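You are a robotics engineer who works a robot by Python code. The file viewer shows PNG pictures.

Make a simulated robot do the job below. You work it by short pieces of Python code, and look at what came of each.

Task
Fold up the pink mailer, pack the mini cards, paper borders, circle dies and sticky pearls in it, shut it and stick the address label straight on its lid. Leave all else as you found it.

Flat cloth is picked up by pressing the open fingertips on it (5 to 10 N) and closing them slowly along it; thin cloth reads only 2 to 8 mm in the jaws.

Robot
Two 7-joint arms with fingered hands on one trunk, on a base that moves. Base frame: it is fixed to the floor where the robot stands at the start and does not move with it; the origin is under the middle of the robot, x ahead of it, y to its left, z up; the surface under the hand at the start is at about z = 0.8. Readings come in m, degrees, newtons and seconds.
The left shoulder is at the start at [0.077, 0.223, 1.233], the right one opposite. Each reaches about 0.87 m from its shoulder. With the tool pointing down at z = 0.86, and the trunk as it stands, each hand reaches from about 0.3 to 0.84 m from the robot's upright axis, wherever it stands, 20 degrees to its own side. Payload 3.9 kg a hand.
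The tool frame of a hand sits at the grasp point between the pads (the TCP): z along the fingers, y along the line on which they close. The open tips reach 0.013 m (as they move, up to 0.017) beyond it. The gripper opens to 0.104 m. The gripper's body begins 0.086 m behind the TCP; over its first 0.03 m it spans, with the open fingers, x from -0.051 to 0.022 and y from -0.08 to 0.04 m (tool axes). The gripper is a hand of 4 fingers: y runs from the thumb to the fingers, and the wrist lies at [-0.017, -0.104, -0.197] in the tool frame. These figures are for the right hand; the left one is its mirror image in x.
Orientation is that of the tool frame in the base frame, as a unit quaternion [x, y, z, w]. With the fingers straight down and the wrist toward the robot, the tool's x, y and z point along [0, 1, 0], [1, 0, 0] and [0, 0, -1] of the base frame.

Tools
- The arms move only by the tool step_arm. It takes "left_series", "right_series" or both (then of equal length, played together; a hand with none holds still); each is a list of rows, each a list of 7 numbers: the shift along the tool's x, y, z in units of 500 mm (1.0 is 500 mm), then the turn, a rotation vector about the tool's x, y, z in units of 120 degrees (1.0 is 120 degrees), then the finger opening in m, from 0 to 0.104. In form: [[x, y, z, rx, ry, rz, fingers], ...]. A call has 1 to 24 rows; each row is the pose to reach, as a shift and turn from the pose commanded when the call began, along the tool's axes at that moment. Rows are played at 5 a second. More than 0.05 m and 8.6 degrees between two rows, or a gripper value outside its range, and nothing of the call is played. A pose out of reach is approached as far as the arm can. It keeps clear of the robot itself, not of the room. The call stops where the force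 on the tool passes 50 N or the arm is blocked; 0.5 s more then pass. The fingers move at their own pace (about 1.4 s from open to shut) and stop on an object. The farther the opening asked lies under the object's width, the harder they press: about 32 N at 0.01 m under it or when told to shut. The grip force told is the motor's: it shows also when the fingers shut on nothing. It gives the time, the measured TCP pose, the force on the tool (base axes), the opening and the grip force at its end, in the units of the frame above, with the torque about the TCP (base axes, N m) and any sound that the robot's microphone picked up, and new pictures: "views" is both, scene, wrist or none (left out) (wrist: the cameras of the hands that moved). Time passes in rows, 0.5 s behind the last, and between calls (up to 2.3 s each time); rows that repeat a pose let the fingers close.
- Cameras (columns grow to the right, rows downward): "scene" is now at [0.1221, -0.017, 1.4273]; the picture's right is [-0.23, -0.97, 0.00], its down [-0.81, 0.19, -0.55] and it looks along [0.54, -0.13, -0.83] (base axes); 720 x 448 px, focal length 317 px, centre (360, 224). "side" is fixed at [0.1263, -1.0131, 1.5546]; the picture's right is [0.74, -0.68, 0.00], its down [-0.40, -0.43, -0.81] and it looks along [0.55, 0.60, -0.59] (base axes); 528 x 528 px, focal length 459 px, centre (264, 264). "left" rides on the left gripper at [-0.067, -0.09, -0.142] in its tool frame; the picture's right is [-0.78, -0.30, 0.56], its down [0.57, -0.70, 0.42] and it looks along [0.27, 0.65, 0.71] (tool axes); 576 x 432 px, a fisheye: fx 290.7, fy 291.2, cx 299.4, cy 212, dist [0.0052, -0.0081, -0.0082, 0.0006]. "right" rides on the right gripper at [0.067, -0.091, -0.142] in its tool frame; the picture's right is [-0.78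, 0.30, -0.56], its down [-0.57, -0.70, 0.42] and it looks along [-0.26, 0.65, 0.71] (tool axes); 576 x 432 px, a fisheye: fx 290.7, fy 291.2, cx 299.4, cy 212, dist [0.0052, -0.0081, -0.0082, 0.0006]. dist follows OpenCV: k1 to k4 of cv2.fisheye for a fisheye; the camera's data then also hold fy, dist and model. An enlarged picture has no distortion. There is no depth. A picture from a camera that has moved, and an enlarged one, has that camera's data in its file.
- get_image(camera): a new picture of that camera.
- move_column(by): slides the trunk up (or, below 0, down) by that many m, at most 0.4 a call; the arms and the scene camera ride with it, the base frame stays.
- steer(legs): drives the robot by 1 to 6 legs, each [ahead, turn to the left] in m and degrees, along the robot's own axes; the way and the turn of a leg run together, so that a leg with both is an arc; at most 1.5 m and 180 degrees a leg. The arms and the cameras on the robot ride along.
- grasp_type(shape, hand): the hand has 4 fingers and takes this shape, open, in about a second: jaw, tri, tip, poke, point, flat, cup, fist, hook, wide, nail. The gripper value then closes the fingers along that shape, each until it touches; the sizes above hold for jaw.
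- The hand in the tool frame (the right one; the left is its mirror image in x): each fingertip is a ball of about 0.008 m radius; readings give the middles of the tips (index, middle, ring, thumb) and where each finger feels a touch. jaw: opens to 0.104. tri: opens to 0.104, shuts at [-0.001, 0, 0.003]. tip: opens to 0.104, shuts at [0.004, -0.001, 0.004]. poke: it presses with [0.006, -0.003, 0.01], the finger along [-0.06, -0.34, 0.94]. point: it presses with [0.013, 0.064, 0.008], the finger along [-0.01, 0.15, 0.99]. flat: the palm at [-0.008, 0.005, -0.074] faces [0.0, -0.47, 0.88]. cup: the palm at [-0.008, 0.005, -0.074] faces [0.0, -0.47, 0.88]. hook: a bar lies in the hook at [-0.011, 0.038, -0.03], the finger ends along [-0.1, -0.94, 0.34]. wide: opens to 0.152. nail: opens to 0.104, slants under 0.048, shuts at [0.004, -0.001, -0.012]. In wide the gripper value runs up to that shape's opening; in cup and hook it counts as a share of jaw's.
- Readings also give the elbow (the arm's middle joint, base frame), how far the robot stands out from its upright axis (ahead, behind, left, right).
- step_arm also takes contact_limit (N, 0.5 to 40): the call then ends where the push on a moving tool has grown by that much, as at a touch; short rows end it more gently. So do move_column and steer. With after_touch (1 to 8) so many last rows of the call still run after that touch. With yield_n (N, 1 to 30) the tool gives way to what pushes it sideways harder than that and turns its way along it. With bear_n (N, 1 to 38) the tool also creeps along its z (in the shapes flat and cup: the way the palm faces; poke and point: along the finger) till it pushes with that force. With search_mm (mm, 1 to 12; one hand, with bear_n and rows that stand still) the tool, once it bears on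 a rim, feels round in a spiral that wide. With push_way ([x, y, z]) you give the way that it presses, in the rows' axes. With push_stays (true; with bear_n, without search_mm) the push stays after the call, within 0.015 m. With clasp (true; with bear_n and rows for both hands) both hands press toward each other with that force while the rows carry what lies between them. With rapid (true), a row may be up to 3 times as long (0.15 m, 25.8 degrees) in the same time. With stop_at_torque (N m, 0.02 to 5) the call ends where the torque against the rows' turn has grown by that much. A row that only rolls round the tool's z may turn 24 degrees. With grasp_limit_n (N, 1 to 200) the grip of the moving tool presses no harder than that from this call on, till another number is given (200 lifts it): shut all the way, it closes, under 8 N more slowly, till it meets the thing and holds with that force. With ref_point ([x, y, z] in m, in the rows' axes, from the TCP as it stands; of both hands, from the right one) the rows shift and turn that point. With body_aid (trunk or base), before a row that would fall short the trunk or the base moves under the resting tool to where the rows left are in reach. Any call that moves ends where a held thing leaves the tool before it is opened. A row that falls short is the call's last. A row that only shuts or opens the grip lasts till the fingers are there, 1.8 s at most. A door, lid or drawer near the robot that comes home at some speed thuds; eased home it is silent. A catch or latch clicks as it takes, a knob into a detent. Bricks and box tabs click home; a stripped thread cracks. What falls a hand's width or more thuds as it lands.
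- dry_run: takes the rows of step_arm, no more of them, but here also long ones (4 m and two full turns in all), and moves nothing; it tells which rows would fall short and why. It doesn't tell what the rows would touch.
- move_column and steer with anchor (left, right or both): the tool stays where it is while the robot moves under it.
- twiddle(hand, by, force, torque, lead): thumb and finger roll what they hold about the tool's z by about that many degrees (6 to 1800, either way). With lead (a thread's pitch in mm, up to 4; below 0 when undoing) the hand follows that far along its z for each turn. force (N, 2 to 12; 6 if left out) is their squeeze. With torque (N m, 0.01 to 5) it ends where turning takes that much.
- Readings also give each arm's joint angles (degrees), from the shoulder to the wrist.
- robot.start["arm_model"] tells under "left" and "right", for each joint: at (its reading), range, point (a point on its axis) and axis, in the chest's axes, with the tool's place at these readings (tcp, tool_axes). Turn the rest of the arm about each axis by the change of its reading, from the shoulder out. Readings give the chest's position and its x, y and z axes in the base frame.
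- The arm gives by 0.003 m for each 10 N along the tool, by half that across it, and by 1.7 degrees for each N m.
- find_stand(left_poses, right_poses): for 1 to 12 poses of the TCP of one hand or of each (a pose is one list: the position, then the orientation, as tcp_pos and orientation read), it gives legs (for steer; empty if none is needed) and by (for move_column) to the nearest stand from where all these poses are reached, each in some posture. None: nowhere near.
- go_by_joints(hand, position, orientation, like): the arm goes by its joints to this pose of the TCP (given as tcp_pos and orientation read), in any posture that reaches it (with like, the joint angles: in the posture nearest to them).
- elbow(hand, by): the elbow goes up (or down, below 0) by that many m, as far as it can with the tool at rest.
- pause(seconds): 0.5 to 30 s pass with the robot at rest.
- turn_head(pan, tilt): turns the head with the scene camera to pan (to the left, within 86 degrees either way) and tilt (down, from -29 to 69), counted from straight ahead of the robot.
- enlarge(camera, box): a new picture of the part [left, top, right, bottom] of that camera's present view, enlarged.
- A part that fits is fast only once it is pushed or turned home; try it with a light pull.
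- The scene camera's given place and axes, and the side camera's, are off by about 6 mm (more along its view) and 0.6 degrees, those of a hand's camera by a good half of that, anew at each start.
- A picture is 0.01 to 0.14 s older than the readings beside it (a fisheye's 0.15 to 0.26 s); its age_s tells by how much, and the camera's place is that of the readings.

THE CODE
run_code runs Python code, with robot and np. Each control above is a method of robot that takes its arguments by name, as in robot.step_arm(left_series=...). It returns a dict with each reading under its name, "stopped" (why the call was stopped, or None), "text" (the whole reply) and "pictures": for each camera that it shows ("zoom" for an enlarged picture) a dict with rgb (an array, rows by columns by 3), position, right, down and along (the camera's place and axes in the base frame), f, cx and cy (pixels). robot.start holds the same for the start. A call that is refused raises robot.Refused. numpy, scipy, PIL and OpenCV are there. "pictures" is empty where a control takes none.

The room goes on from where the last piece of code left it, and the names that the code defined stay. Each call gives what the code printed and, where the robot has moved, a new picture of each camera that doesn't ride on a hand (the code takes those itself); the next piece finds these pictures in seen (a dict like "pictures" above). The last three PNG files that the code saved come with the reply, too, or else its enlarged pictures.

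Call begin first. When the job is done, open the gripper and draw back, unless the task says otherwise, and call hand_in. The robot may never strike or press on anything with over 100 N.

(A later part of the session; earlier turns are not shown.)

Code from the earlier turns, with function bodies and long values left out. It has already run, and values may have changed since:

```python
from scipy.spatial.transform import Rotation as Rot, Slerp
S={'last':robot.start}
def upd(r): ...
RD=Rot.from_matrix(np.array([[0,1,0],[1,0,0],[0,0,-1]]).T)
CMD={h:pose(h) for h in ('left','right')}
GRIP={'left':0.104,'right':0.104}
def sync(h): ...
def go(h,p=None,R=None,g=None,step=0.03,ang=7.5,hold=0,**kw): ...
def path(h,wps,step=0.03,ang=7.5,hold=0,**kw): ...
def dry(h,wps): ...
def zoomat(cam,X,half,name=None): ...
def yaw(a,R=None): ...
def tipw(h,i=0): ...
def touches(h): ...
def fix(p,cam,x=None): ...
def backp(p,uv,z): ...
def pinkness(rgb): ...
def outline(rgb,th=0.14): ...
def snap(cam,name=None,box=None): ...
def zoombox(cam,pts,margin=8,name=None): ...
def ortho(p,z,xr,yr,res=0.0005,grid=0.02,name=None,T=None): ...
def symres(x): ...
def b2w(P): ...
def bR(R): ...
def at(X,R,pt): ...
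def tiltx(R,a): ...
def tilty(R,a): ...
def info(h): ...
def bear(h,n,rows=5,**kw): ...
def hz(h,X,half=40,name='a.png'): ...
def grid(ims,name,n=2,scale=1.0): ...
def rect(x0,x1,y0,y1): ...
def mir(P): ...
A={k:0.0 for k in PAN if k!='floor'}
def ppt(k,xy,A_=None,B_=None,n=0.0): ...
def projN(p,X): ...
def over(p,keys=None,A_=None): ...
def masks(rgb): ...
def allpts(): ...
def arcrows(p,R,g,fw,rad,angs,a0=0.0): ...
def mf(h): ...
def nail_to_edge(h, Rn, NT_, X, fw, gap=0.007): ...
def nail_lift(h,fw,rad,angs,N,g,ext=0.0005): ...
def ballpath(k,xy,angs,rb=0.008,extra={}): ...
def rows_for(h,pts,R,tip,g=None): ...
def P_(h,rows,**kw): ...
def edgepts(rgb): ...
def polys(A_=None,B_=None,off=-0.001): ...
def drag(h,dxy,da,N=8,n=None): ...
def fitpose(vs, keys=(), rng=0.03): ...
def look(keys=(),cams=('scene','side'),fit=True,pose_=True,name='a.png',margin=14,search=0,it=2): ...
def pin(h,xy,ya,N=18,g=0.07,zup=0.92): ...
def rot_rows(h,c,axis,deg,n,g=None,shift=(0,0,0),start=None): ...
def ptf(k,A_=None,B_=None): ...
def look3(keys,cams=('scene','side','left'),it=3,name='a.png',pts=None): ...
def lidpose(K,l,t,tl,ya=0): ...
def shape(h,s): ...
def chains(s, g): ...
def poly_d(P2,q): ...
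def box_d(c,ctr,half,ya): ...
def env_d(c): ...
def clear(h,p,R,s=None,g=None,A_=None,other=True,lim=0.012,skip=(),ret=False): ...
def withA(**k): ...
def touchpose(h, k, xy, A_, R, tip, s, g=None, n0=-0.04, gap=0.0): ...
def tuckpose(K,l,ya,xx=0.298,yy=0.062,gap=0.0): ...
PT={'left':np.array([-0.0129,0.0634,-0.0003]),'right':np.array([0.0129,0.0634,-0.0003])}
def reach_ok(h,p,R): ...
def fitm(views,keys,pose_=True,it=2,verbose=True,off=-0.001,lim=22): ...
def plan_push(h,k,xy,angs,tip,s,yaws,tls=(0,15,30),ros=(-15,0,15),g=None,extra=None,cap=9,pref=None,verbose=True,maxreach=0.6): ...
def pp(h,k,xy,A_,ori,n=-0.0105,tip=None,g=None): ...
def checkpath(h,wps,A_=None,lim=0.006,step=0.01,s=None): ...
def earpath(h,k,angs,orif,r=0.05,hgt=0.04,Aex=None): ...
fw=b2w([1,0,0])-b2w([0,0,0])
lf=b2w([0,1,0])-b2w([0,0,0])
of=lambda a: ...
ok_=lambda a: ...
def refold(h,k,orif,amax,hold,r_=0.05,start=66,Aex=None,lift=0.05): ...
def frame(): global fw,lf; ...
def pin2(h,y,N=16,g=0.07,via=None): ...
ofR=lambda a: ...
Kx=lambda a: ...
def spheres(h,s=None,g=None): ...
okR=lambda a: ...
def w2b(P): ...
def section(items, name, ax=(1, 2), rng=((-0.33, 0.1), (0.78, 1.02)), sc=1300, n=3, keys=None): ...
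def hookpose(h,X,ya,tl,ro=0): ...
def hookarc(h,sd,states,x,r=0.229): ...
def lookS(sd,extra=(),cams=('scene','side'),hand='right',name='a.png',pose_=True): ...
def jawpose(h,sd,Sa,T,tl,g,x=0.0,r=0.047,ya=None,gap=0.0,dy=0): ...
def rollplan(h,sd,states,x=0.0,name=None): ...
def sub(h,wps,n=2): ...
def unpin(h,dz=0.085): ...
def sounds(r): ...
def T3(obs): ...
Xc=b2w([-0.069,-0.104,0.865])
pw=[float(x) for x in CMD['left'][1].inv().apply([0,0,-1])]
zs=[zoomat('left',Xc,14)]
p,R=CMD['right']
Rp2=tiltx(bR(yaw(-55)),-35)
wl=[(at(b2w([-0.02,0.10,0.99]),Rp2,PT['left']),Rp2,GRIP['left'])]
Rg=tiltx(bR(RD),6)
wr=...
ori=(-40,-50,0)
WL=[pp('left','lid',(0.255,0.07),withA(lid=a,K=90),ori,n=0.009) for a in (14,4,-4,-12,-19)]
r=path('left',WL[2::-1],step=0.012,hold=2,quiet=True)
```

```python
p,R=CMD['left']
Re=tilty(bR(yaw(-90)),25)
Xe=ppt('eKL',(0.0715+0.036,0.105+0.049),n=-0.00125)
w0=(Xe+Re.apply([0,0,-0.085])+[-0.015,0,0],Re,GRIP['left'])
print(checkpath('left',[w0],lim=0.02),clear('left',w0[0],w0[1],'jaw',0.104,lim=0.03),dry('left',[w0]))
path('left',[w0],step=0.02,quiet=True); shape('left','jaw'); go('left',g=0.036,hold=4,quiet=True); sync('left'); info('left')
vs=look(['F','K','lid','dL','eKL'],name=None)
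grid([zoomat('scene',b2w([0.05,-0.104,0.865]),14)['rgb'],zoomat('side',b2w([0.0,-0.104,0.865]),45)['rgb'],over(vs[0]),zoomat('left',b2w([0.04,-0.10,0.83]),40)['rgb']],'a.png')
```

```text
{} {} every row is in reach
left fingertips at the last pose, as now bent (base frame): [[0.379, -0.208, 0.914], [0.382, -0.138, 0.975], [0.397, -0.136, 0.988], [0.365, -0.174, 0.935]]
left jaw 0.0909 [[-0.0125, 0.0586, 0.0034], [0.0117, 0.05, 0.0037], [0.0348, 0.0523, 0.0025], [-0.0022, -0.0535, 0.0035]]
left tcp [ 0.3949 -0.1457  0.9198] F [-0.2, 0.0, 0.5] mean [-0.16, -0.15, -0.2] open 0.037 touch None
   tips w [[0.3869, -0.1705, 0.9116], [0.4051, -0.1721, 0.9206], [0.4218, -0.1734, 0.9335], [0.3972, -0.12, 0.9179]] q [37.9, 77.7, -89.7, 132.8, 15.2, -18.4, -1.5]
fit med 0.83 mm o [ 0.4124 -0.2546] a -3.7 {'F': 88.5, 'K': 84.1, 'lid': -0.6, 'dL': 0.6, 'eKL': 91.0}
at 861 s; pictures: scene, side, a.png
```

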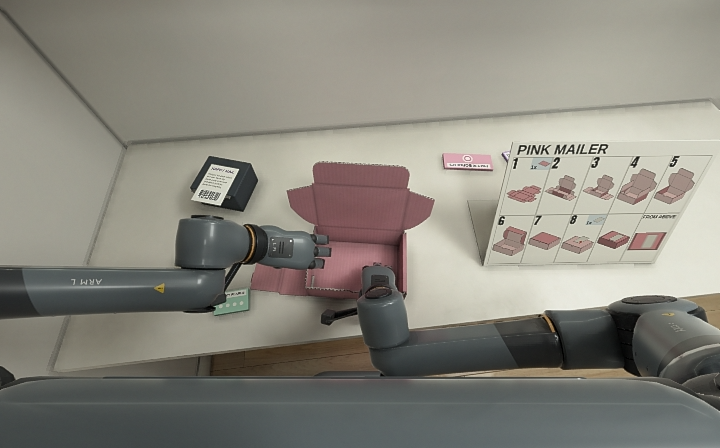

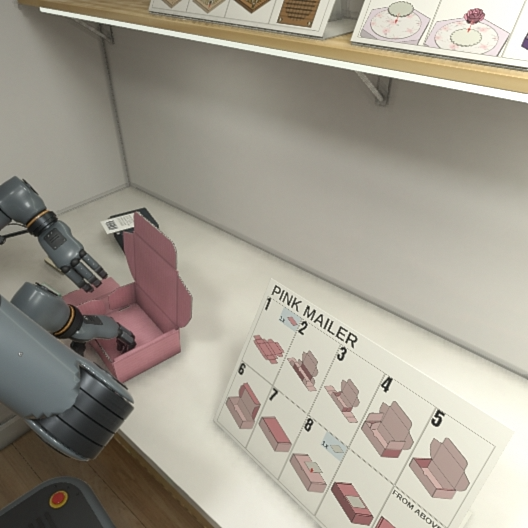

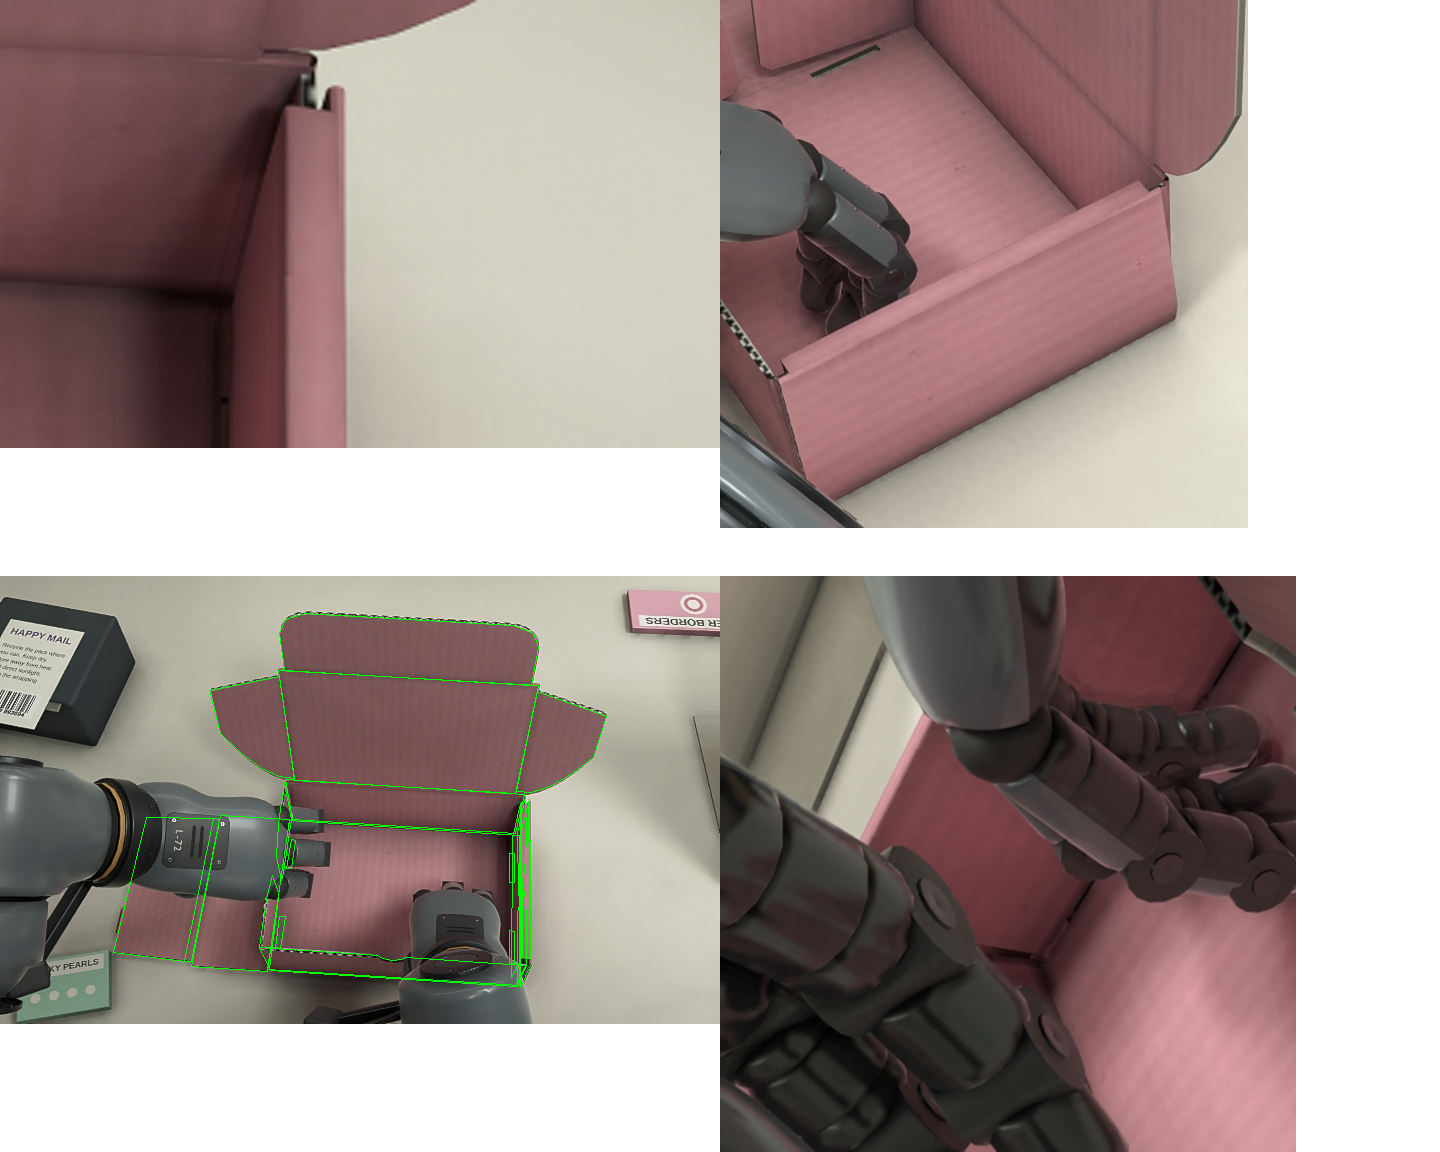

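```python
Xe=ppt('eKL',(0.0715+0.036,0.105+0.049),n=-0.00125)
wps=[(Xe+Re.apply([0,0,-0.055]),Re,0.036),(Xe,Re,0.036)]
print(checkpath('left',wps,lim=0.008))
path('left',wps[:1],step=0.012,quiet=True); go('left',Xe,step=0.008,contact_limit=3,hold=1,quiet=True); info('left')
go('left',g=0.012,hold=2,quiet=True); go('left',g=0.0,hold=4,grasp_limit_n=20,quiet=True); info('left')
c=b2w([0.0715,0.105,0.802]); frame()
rows=rot_rows('left',c,lf,-(92-A['K']),7)
r=P_('left',rows+[rows[-1]]*2,contact_limit=12); info('left'); print(sounds(r))
A['K']=91; vs=look(['K','lid'],it=3,name=None)
upd(robot.pause(seconds=8))
go('left',g=0.03,hold=4,quiet=True); sync('left')
p,R=CMD['left']; go('left',p+R.apply([0,0,-0.07]),step=0.012,quiet=True)
vs=look(['F','K','lid','dL','eKL'])
```

```text
{}
left tcp [ 0.4456 -0.1508  0.8432] F [0.1, -1.2, 0.0] mean None open 0.037 touch None
   tips w [[0.4376, -0.1756, 0.8347], [0.4558, -0.1772, 0.8438], [0.4724, -0.1786, 0.8567], [0.4479, -0.1251, 0.8415]] q [38.9, 64.0, -91.2, 113.1, 18.6, -12.8, -5.0]
left tcp [ 0.4464 -0.1519  0.8446] F [-0.1, -1.1, 0.0] mean [-0.1, -0.93, 0.15] open 0.0001 touch [[-0.0075, 0.0008, 0.0037], [0.0116, 0.0006, 0.003], [0.0304, 0.0005, 0.0011], [0.0, -0.0022, 0.0023]]
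   tips w [[0.4408, -0.1575, 0.8375], [0.4576, -0.1583, 0.8468], [0.4733, -0.1604, 0.8562], [0.4478, -0.1435, 0.842]] q [39.0, 64.0, -91.4, 113.0, 18.6, -12.7, -5.2]
t 870.8 stopped: None
  left p [0.4411, -0.15, 0.8377] q [0.959, -0.032, 0.281, 0.004] F [1.7, -2.1, 0.6] open 0.0001 grip 19.6
left tcp [ 0.4411 -0.15    0.8377] F [1.7, -2.1, 0.6] mean [1.77, -1.82, 0.57] open 0.0001 touch [[-0.0075, 0.0012, 0.0039], [0.011, 0.0012, 0.0037], [0.0303, 0.0007, 0.0013], [0.0003, -0.0012, 0.0021]]
   tips w [[0.4365, -0.1556, 0.8299], [0.4518, -0.1575, 0.8415], [0.4663, -0.1583, 0.8528], [0.4428, -0.1423, 0.8362]] q [23.4, 61.9, -79.0, 112.0, 3.7, -13.7, -5.7]
{}
fit med 0.65 mm o [ 0.4123 -0.2547] a -3.7 {'K': 91.0, 'lid': -1.1}
fit med 0.64 mm o [ 0.4117 -0.2546] a -3.5 {'F': 88.9, 'K': 91.1, 'lid': -0.7, 'dL': -0.0, 'eKL': 90.6}
at 883 s; pictures: scene, side, a.png
```

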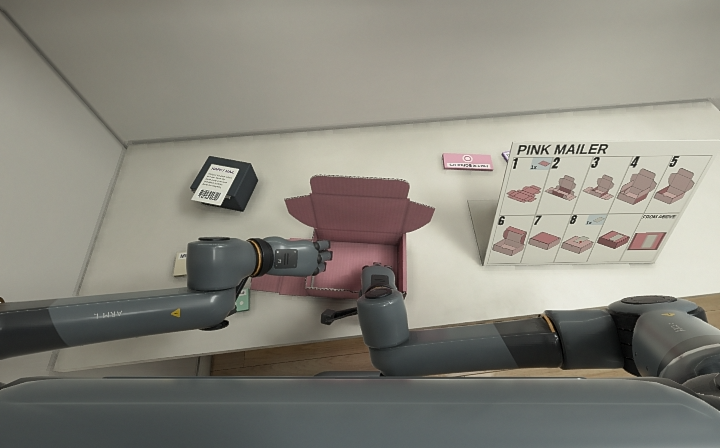

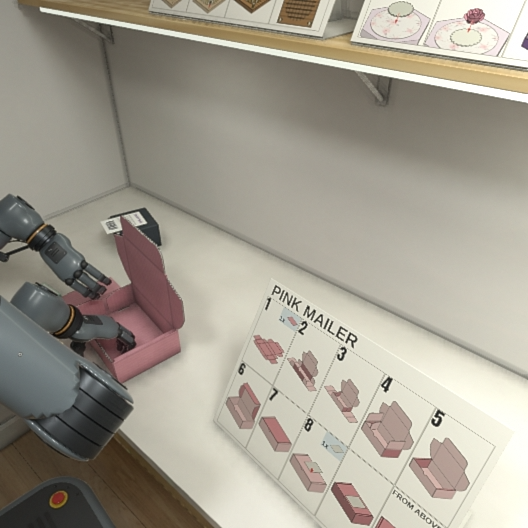

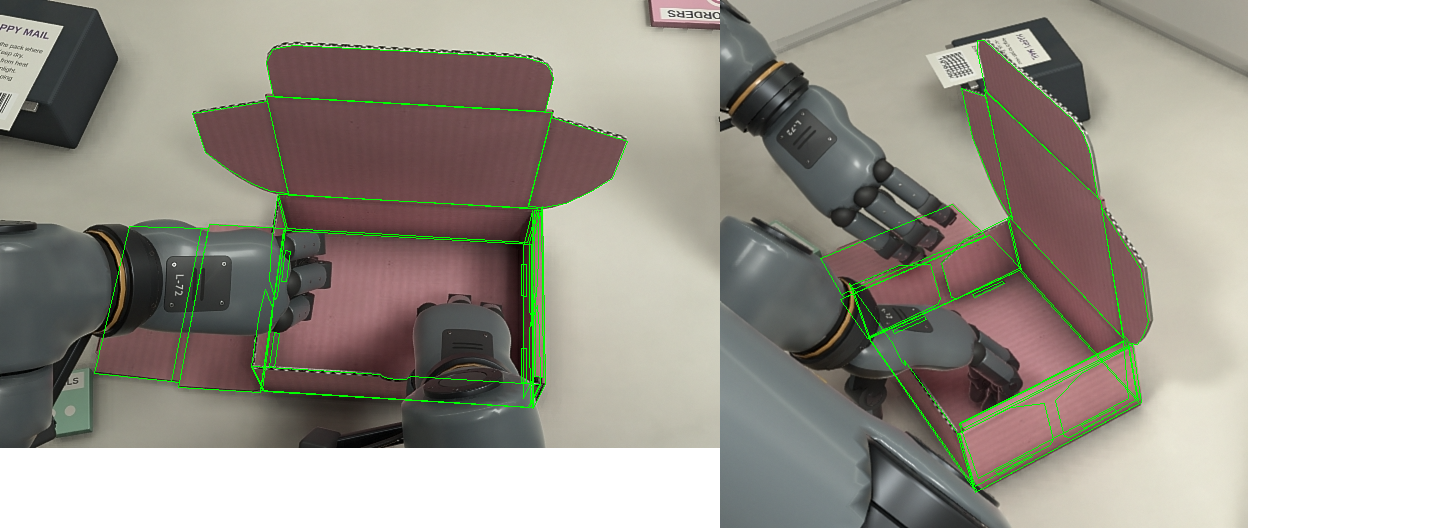

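```python
w0=hookpose('left',b2w([-0.035,0.262,0.885]),-75,-32)
w1=hookpose('left',b2w([-0.035,0.262,0.8185]),-75,-32)
p,R=CMD['left']
wps=[(p+[-0.01,0.03,0.01],R,0.03),(w0[0],w0[1],0.03)]
print(checkpath('left',wps,lim=0.03),dry('left',wps+[w1]))
path('left',wps,step=0.025,quiet=True)
shape('left','nail'); go('left',g=0.045,hold=4,quiet=True); sync('left'); info('left')
print(checkpath('left',[w1],lim=0.03))
go('left',w1[0],w1[1],step=0.008,contact_limit=3,hold=1); info('left')
print(w2b(tipw('left',3)))
vs=look(['K','F'],name=None)
grid([over(v) for v in vs]+[snap('left')['rgb']],'a.png',n=3,scale=0.78)
```

```text
{'eFL': (20.9, 'itip')} every row is in reach
left fingertips at the last pose, as now bent (base frame): [[0.394, -0.047, 0.832], [0.414, -0.043, 0.831], [0.433, -0.038, 0.834], [0.395, -0.006, 0.808]]
left nail 0.0948 [[-0.0119, 0.0558, 0.0035], [0.0111, -0.0039, -0.0427], [0.0291, -0.0066, -0.0527], [0.0001, -0.0593, 0.0009]]
left tcp [ 0.3997 -0.024   0.8898] F [0.9, 0.6, 0.0] mean [-0.12, 0.01, -0.04] open 0.045 touch None
   tips w [[0.3933, -0.0453, 0.9154], [0.4052, 0.0057, 0.926], [0.4215, 0.0158, 0.9315], [0.3935, 0.0088, 0.884]] q [37.1, 80.7, -98.7, 97.4, 15.4, 48.6, 23.8]
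{'table': (1.1, 't2'), 'IL': (16.1, 'ttip')}
t 891.5 stopped: None
  left p [0.3993, -0.0237, 0.8246] q [0.956, 0.098, 0.026, 0.274] F [-0.8, -0.2, 0.1] open 0.045 grip 0.0
left tcp [ 0.3993 -0.0237  0.8246] F [-0.8, -0.2, 0.1] mean None open 0.045 touch None
   tips w [[0.3931, -0.0451, 0.8501], [0.405, 0.0058, 0.8609], [0.4213, 0.0159, 0.8663], [0.393, 0.0091, 0.819]] q [35.0, 69.9, -101.4, 84.6, 18.8, 51.5, 19.6]
[-0.0347  0.262   0.819 ]
fit med 0.67 mm o [ 0.412  -0.2542] a -3.5 {'K': 91.0, 'F': 88.7}
at 892 s; pictures: scene, side, a.png
```

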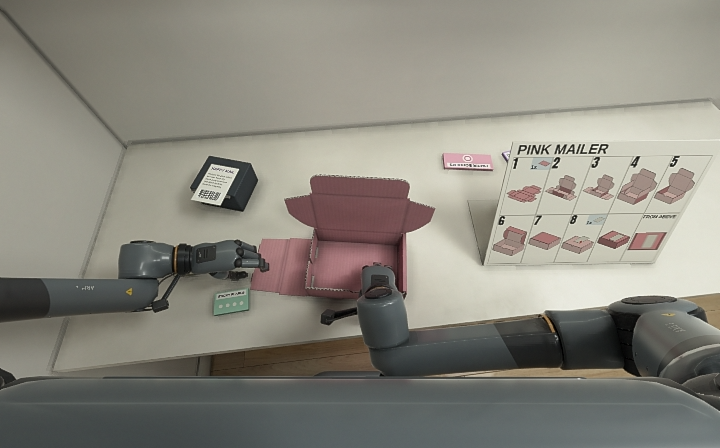

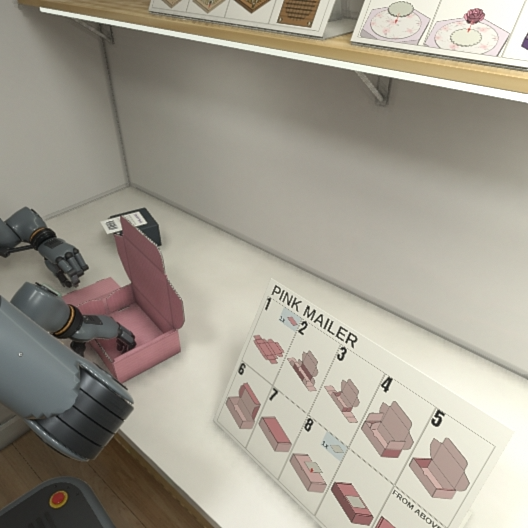

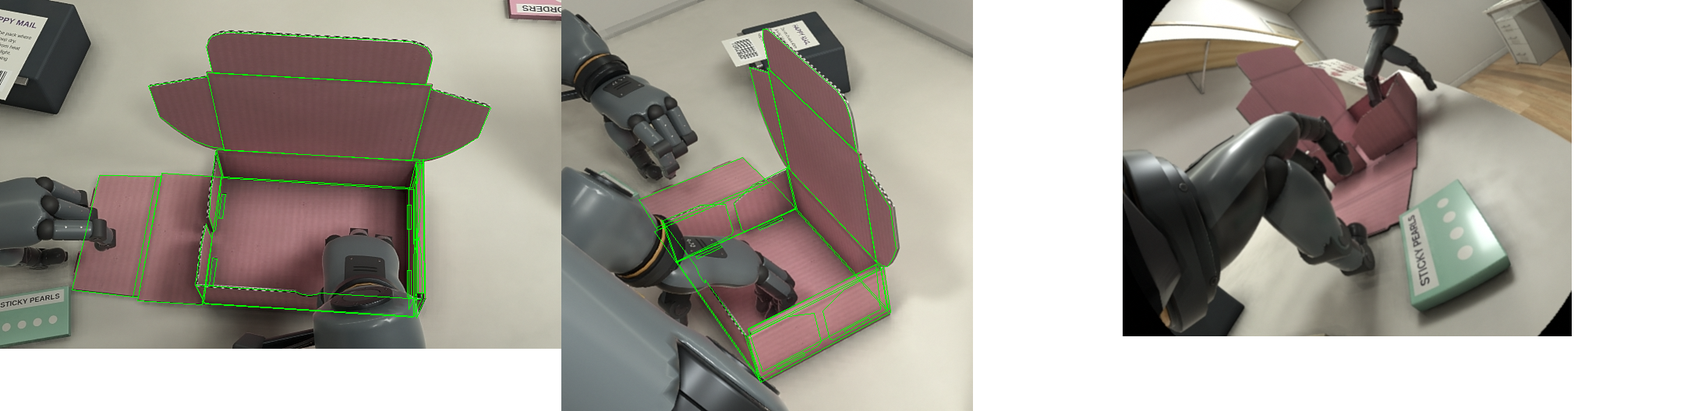

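```python
p,R=CMD['right']
go('right',p+[0,0,0.016],step=0.006,quiet=True,hold=1); sync('right')
Rg=tiltx(bR(yaw(7)),6); pr=b2w([-0.0745,-0.035,0.836])
go('right',pr,Rg,0.06,step=0.006,ang=3,hold=1,quiet=True)
go('right',g=0.025,hold=2,quiet=True)
go('right',g=0.0,hold=5,grasp_limit_n=30,quiet=True); info('right')
vs=look(['F','K'],name=None)
c=b2w([0.0715,0,0.801]); frame()
rows=rot_rows('right',c,lf,9,6); rows=[(p_,Rg,g_) for p_,R_,g_ in rows]
print(rows[-1][0])
r=P_('right',rows+[rows[-1]]*2); print(sounds(r))
A['pitch']=9; A['dz']=11
vs=look(['roll','pitch','dz','F','K'],name=None,it=3)
grid([over(v) for v in vs]+[snap('left')['rgb']],'a.png',n=3,scale=0.78)
print('edge',ppt('IL',(-0.04,0.243)),'ball',tipw('left',3))
```

```text
right tcp [ 0.3361 -0.2842  0.8364] F [0.5, 0.7, 0.4] mean [0.03, 0.14, 0.1] open 0.0 touch [[0.0078, 0.0033, 0.004], [-0.0115, 0.0006, 0.0031], [-0.0294, -0.0023, 0.0008], [-0.0012, -0.0018, 0.0024]]
   tips w [[0.3414, -0.2763, 0.832], [0.3423, -0.2947, 0.8332], [0.3414, -0.3145, 0.8359], [0.3283, -0.2851, 0.8351]] q [26.4, 43.5, -92.2, 120.4, -7.7, -77.8, 97.6]
fit med 0.60 mm o [ 0.4096 -0.2543] a -3.3 {'F': 89.1, 'K': 90.9}
[ 0.3427 -0.2851  0.8581]
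t 898.8 stopped: None
  right p [0.3428, -0.2845, 0.8589] q [0.684, 0.728, -0.038, -0.036] F [-1.2, 0.5, -0.3] open 0.0 grip 30.0
{}
fit med 0.56 mm o [ 0.4115 -0.2545] a -4.0 {'roll': 0.3, 'pitch': 9.2, 'dz': 10.3, 'F': 88.7, 'K': 91.3}
edge [ 0.3892 -0.0094  0.8209] ball [0.3933 0.0088 0.8172]
at 899 s; pictures: scene, side, a.png
```

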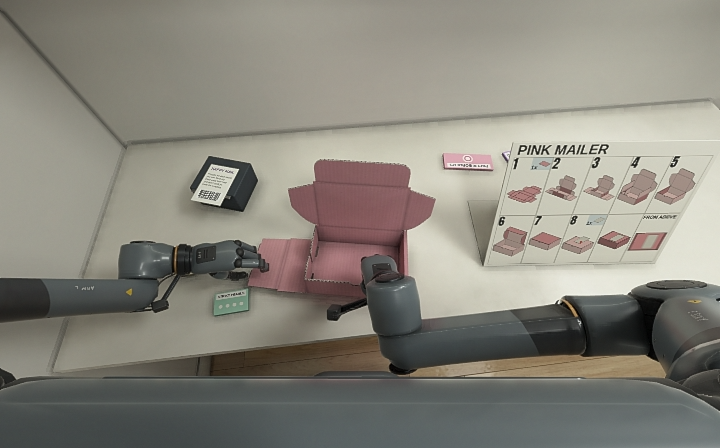

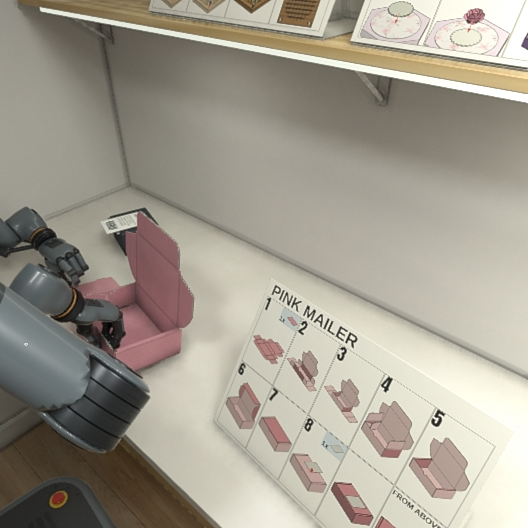

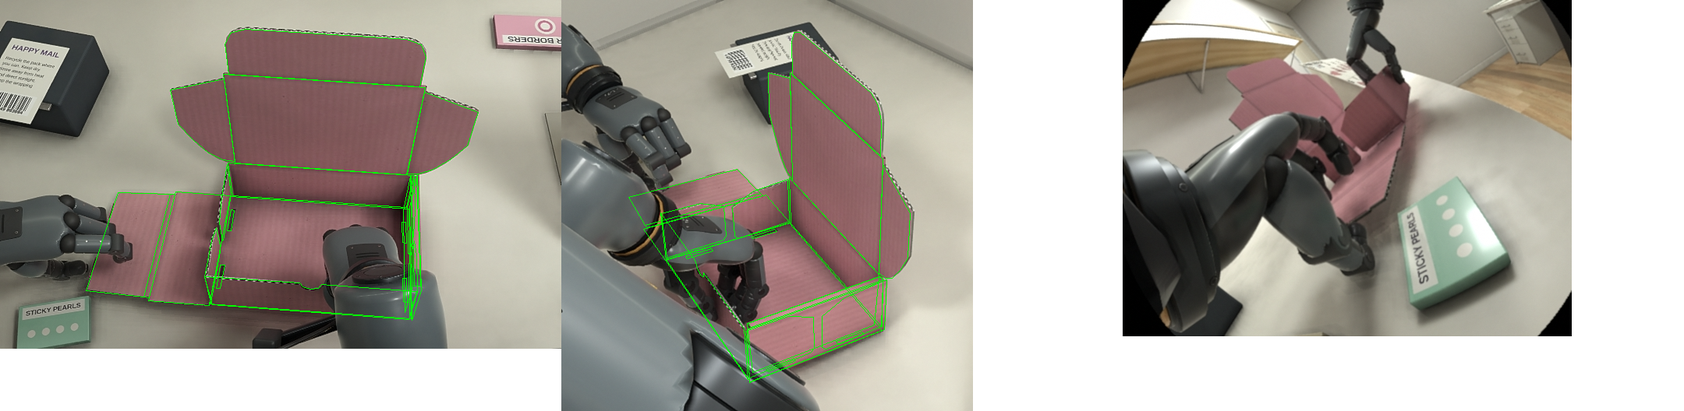

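```python
p,R=CMD['right']
rows=rot_rows('right',c,lf,5.5,4); rows=[(p_,Rot.from_rotvec(fw*np.radians(1.0*(i+1)))*Rg,g_) for i,(p_,R_,g_) in enumerate(rows)]
r=P_('right',rows+[rows[-1]]*2,quiet=True); print(sounds(r))
A['pitch']=14; A['dz']=17
vs=look(['roll','pitch','dz','F','K'],name=None,it=3)
e=ppt('IL',(-0.04,0.243)); b=tipw('left',3); print('edge',e,'ball',b)
if e[2]>0.829:
    sync('left'); p,R=CMD['left']; d=np.array([e[0]-b[0],e[1]-0.015-b[1],0.0]); print(d)
    go('left',p+[d[0],0,0.0005],step=0.006,quiet=True)
    go('left',p+d,step=0.004,hold=2,contact_limit=2.5); info('left')
vs=look(['roll','pitch','dz','F'],name=None,it=3)
grid([over(v) for v in vs]+[snap('left')['rgb']],'a.png',n=3,scale=0.78)
```

```text
{}
fit med 0.53 mm o [ 0.416  -0.2571] a -6.2 {'roll': 1.2, 'pitch': 14.0, 'dz': 17.8, 'F': 88.7, 'K': 91.3}
edge [ 0.4037 -0.0115  0.8358] ball [0.3934 0.0088 0.8172]
[ 0.0103 -0.0354  0.    ]
t 903.9 stopped: None
  left p [0.4085, -0.0582, 0.8245] q [0.956, 0.097, 0.025, 0.274] F [0.0, 0.1, 0.2] open 0.0452 grip 0.0
left tcp [ 0.4085 -0.0582  0.8245] F [0.0, 0.1, 0.2] mean [0.37, -0.18, 0.19] open 0.0452 touch None
   tips w [[0.4023, -0.0796, 0.85], [0.4143, -0.0287, 0.8608], [0.4307, -0.0186, 0.8662], [0.4023, -0.0254, 0.8189]] q [35.3, 67.7, -99.7, 86.9, 18.9, 46.5, 20.1]
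fit med 0.56 mm o [ 0.416  -0.2572] a -6.3 {'roll': 1.2, 'pitch': 14.0, 'dz': 17.9, 'F': 88.6}
at 904 s; pictures: scene, side, a.png
```

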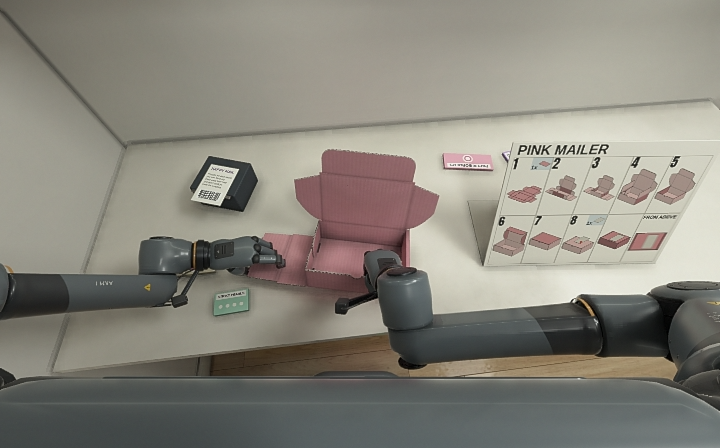

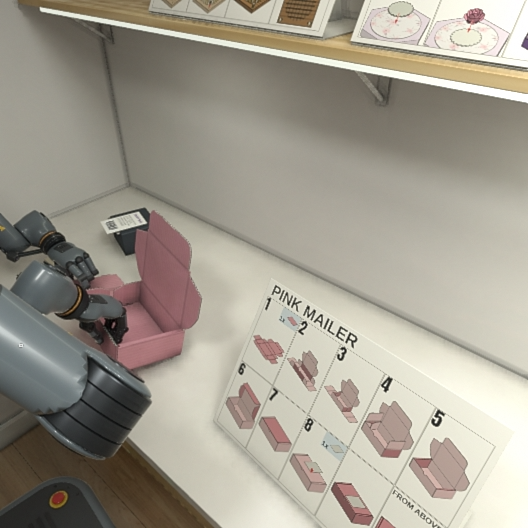

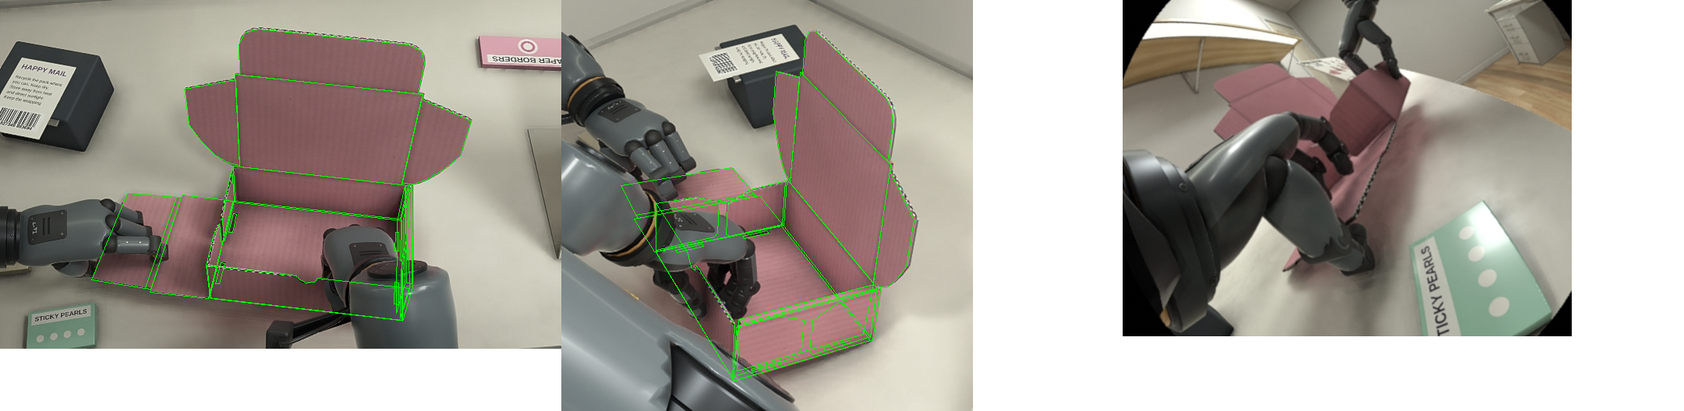

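```python
go('right',pr+[0.0005,0,0.004],Rg,step=0.004,ang=1.5,hold=1,quiet=True); info('right')
go('right',pr+[0.0005,0,-0.002],Rg,step=0.002,hold=1,quiet=True); info('right'); info('left')
A['pitch']=1;A['dz']=1;A['roll']=0;A['SL']=8;A['IL']=6
vs=look(['roll','pitch','dz','F','SL'],name=None,it=3)
print(w2b(tipw('left',3)))
go('right',g=0.03,hold=2,quiet=True); go('right',g=0.07,hold=3,quiet=True); sync('right')
Rg0=tiltx(bR(RD),6)
go('right',b2w([-0.071,-0.035,0.834]),Rg0,step=0.005,ang=3,quiet=True)
go('right',b2w([-0.071,-0.035,0.81]),step=0.003,contact_limit=4,quiet=True)
bear('right',18,rows=8,push_stays=True,quiet=True); info('right'); info('left')
A['pitch']=0;A['dz']=0;A['roll']=0
vs=lookS('L',['F','K','lid'],hand='left')
print(w2b(tipw('left',3)))
```

```text
right tcp [ 0.3362 -0.2839  0.8407] F [-0.1, 0.1, 0.6] mean None open 0.0 touch [[0.0086, 0.0037, 0.0042], [-0.0101, 0.0002, 0.0037], [-0.0295, -0.004, -0.0004], [-0.0011, -0.0014, 0.0027]]
   tips w [[0.3434, -0.2761, 0.8361], [0.3424, -0.2944, 0.8375], [0.3405, -0.3132, 0.8404], [0.329, -0.2843, 0.8382]] q [26.8, 43.7, -92.2, 121.2, -7.4, -78.2, 97.8]
right tcp [ 0.3354 -0.2836  0.8361] F [0.2, -0.6, 2.3] mean None open 0.0 touch [[0.0074, 0.0034, 0.0042], [-0.0097, 0.0002, 0.0044], [-0.0285, -0.004, -0.0001], [-0.0006, -0.0018, 0.0022]]
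   tips w [[0.3408, -0.276, 0.8318], [0.3416, -0.2941, 0.8329], [0.3382, -0.3129, 0.8367], [0.3282, -0.284, 0.8336]] q [26.5, 43.4, -92.4, 120.2, -7.8, -77.5, 98.0]
left tcp [ 0.4083 -0.0584  0.8245] F [0.5, 0.9, -1.3] mean None open 0.0447 touch [None, None, None, [-0.0017, -0.0243, -0.0176]]
   tips w [[0.4021, -0.0798, 0.85], [0.4141, -0.0289, 0.8608], [0.4305, -0.0188, 0.8662], [0.4012, -0.0265, 0.8186]] q [35.3, 67.7, -99.7, 87.0, 18.9, 46.5, 20.2]
fit med 0.55 mm o [ 0.4119 -0.2571] a -6.4 {'roll': 0.2, 'pitch': -0.1, 'dz': -1.2, 'F': 88.9, 'SL': 10.3}
[-0.0365  0.228   0.8186]
right tcp [ 0.3381 -0.2841  0.818 ] F [-2.4, -2.5, 19.6] mean [-0.65, -1.6, 15.61] open 0.0713 touch [[0.0149, 0.0459, 0.0123], [-0.0117, 0.0416, 0.0131], None, None]
   tips w [[0.3818, -0.2787, 0.8101], [0.3782, -0.2996, 0.8112], [0.3764, -0.3221, 0.8145], [0.295, -0.2794, 0.8179]] q [23.3, 38.5, -91.3, 114.6, -10.5, -82.7, 105.5]
left tcp [ 0.4079 -0.0576  0.8248] F [2.2, -0.2, -0.8] mean [0.28, 0.14, -0.69] open 0.0448 touch [None, None, None, [-0.0012, -0.0257, -0.0176]]
   tips w [[0.4017, -0.079, 0.8503], [0.4135, -0.0281, 0.8611], [0.4298, -0.018, 0.8666], [0.4011, -0.0253, 0.8203]] q [35.3, 67.6, -99.7, 86.8, 18.9, 46.6, 20.1]
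fit med 0.52 mm o [ 0.4115 -0.2587] a -6.5 {'SL': 8.5, 'IL': 5.1, 'F': 88.7, 'K': 91.1, 'lid': -0.0}
S 8.5 inner total 10.3
[-0.0367  0.2308  0.8203]
at 916 s; pictures: scene, side, a.png
```

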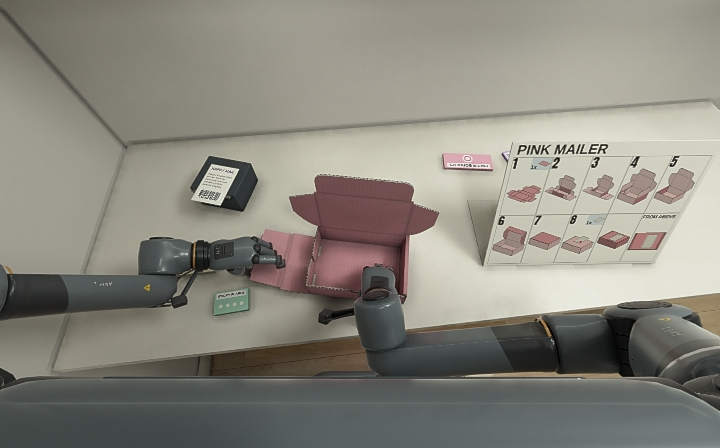

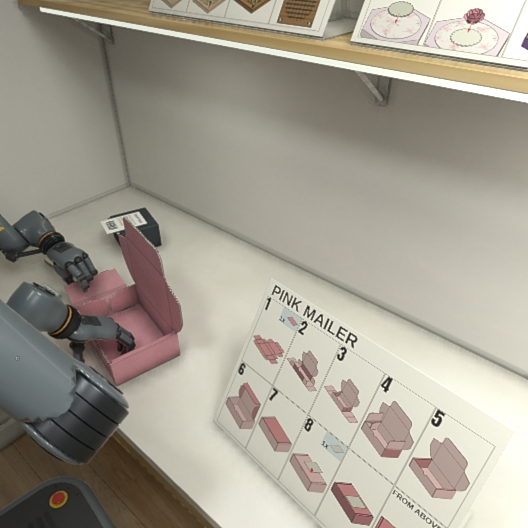

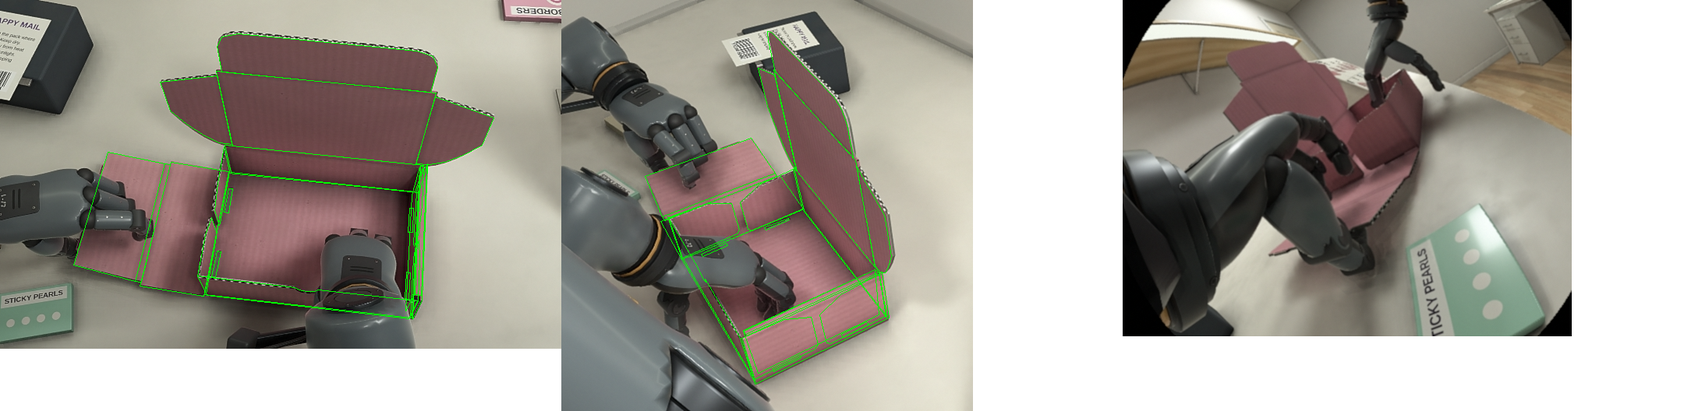

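```python
W=hookarc('left','L',[(14,6,-75,-32),(22,8,-76,-32),(32,9,-77,-31),(42,9,-78,-30),(52,9,-79,-28),(62,9,-80,-26),(72,9,-80,-24),(82,9,-80,-22),(90,10,-80,-20),(92,16,-80,-20),(92,24,-80,-22)],-0.037)
print(dry('left',W))
path('left',W[:5],step=0.008,hold=1); info('left')
r=path('left',W[5:9],step=0.005,hold=1,contact_limit=4); info('left'); print(sounds(r))
A.update(SL=88,rL=10,IL=10); vs=lookS('L',['K','lid'],hand='left')
```

```text
14 6 [-0.037  0.226  0.833] {'IL': (-3.6, 'ttip')}
22 8 [-0.037  0.219  0.853] {'IL': (-3.2, 'ttip')}
32 9 [-0.037  0.208  0.873] {'IL': (-2.6, 'ttip')}
42 9 [-0.037  0.194  0.889] {'IL': (-2.0, 'ttip')}
52 9 [-0.037  0.178  0.903] {'IL': (-1.4, 'ttip')}
62 9 [-0.037  0.16   0.913] {'IL': (-0.7, 'ttip')}
72 9 [-0.037  0.14   0.921] {'IL': (0.0, 'ttip')}
82 9 [-0.037  0.119  0.924] {'IL': (0.7, 'ttip')}
90 10 [-0.037  0.1    0.925] {'IL': (1.4, 'ttip')}
92 16 [-0.037  0.085  0.921] {'IL': (2.2, 'ttip')}
92 24 [-0.037  0.072  0.914] {'IL': (3.1, 'ttip')}
every row is in reach
left fingertips at the last pose, as now bent (base frame): [[0.375, -0.24, 0.939], [0.393, -0.194, 0.959], [0.412, -0.187, 0.966], [0.382, -0.182, 0.919]]
t 919.8 stopped: None
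  left p [0.3969, -0.1101, 0.9102] q [0.969, 0.041, 0.01, 0.242] F [-0.1, 0.9, 1.4] open 0.0445 grip 0.1
left tcp [ 0.3969 -0.1101  0.9102] F [-0.1, 0.9, 1.4] mean None open 0.0445 touch [None, None, None, [-0.0012, -0.0228, -0.0118]]
   tips w [[0.3883, -0.1323, 0.9343], [0.4062, -0.084, 0.9483], [0.4236, -0.0763, 0.9543], [0.3927, -0.0771, 0.9068]] q [45.8, 77.4, -101.5, 107.0, 7.9, 35.1, 32.0]
t 924.0 stopped: None
  left p [0.3868, -0.1882, 0.9272] q [0.984, 0.029, 0.008, 0.173] F [-1.4, 2.3, 0.1] open 0.0445 grip 0.0
left tcp [ 0.3868 -0.1882  0.9272] F [-1.4, 2.3, 0.1] mean None open 0.0445 touch [None, None, None, [-0.0044, -0.0261, -0.004]]
   tips w [[0.3777, -0.2134, 0.948], [0.3968, -0.168, 0.9686], [0.4144, -0.1616, 0.9755], [0.385, -0.1541, 0.929]] q [55.3, 71.7, -105.7, 116.2, 1.5, 15.7, 43.4]
{}
fit med 0.65 mm o [ 0.4117 -0.259 ] a -6.6 {'SL': 97.0, 'IL': 3.2, 'K': 90.7, 'lid': 0.6}
S 97.0 inner total 6.5
at 924 s; pictures: scene, side, a.png
```

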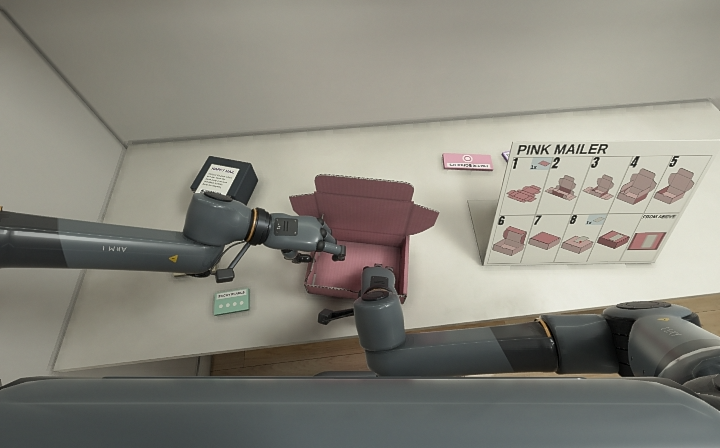

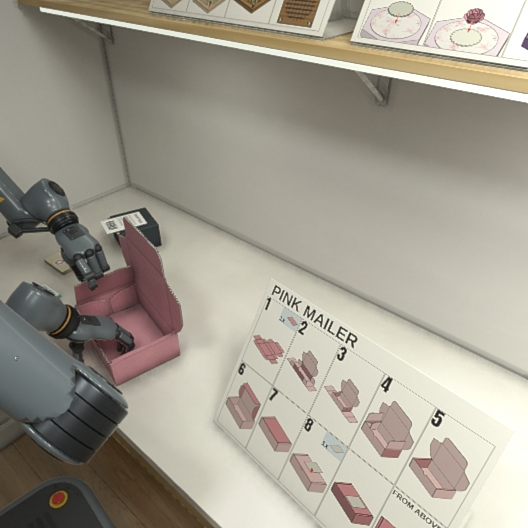

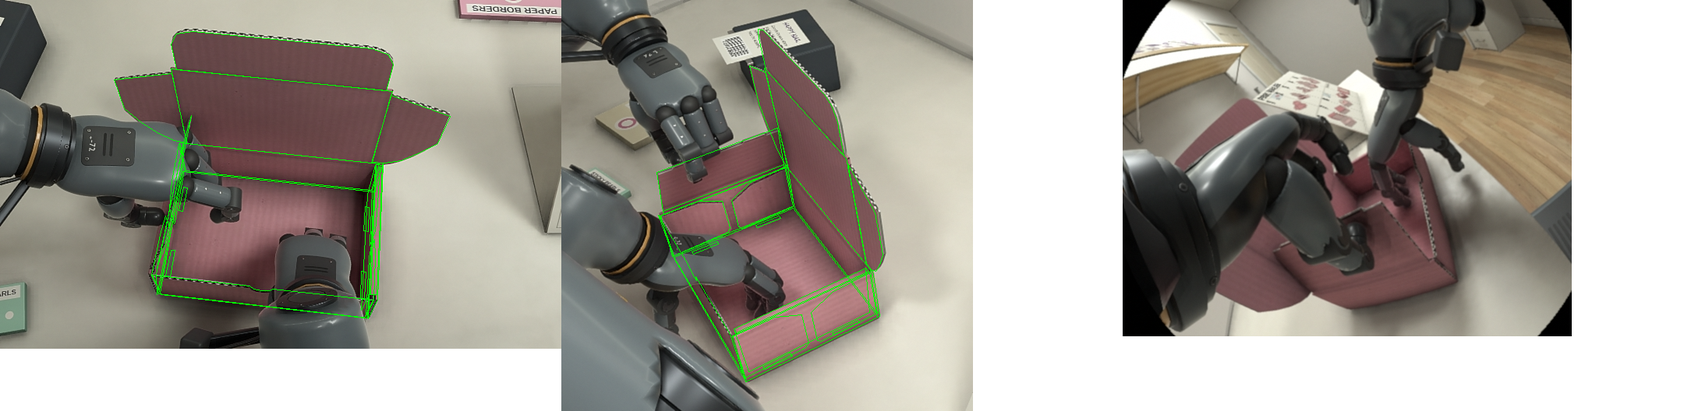

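```python
r=path('left',W[9:],step=0.005,hold=2,contact_limit=6); info('left')
upd(robot.pause(seconds=5))
path('left',W[9:4:-1],step=0.012,hold=2); info('left')
A.update(SL=68,rL=10,IL=10); vs=lookS('L',['K','lid'],hand='left')
```

```text
t 926.0 stopped: None
  left p [0.3833, -0.2148, 0.9169] q [0.981, 0.031, 0.007, 0.19] F [0.0, 1.7, 0.5] open 0.0448 grip 0.0
left tcp [ 0.3833 -0.2148  0.9169] F [0.0, 1.7, 0.5] mean [-0.25, 1.73, 1.0] open 0.0448 touch [None, None, None, [-0.0063, -0.0263, -0.0048]]
   tips w [[0.3743, -0.2393, 0.9385], [0.3933, -0.1931, 0.9575], [0.4109, -0.1864, 0.9642], [0.3798, -0.1815, 0.917]] q [51.4, 67.3, -102.2, 114.7, 2.7, 13.7, 41.7]
t 933.5 stopped: None
  left p [0.3932, -0.1271, 0.92] q [0.974, 0.03, 0.007, 0.226] F [-0.2, -0.6, 0.0] open 0.0445 grip 0.0
left tcp [ 0.3932 -0.1271  0.92  ] F [-0.2, -0.6, 0.0] mean [0.06, 0.56, 0.14] open 0.0445 touch None
   tips w [[0.3841, -0.1499, 0.9434], [0.4031, -0.1025, 0.959], [0.4207, -0.0954, 0.9651], [0.3897, -0.0939, 0.9177]] q [49.7, 77.3, -103.6, 110.1, 6.1, 31.2, 34.9]
fit med 0.74 mm o [ 0.412  -0.2587] a -6.6 {'SL': 68.4, 'IL': 12.0, 'K': 91.6, 'lid': -0.6}
S 68.4 inner total 24.0
at 934 s; pictures: scene, side, a.png
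```

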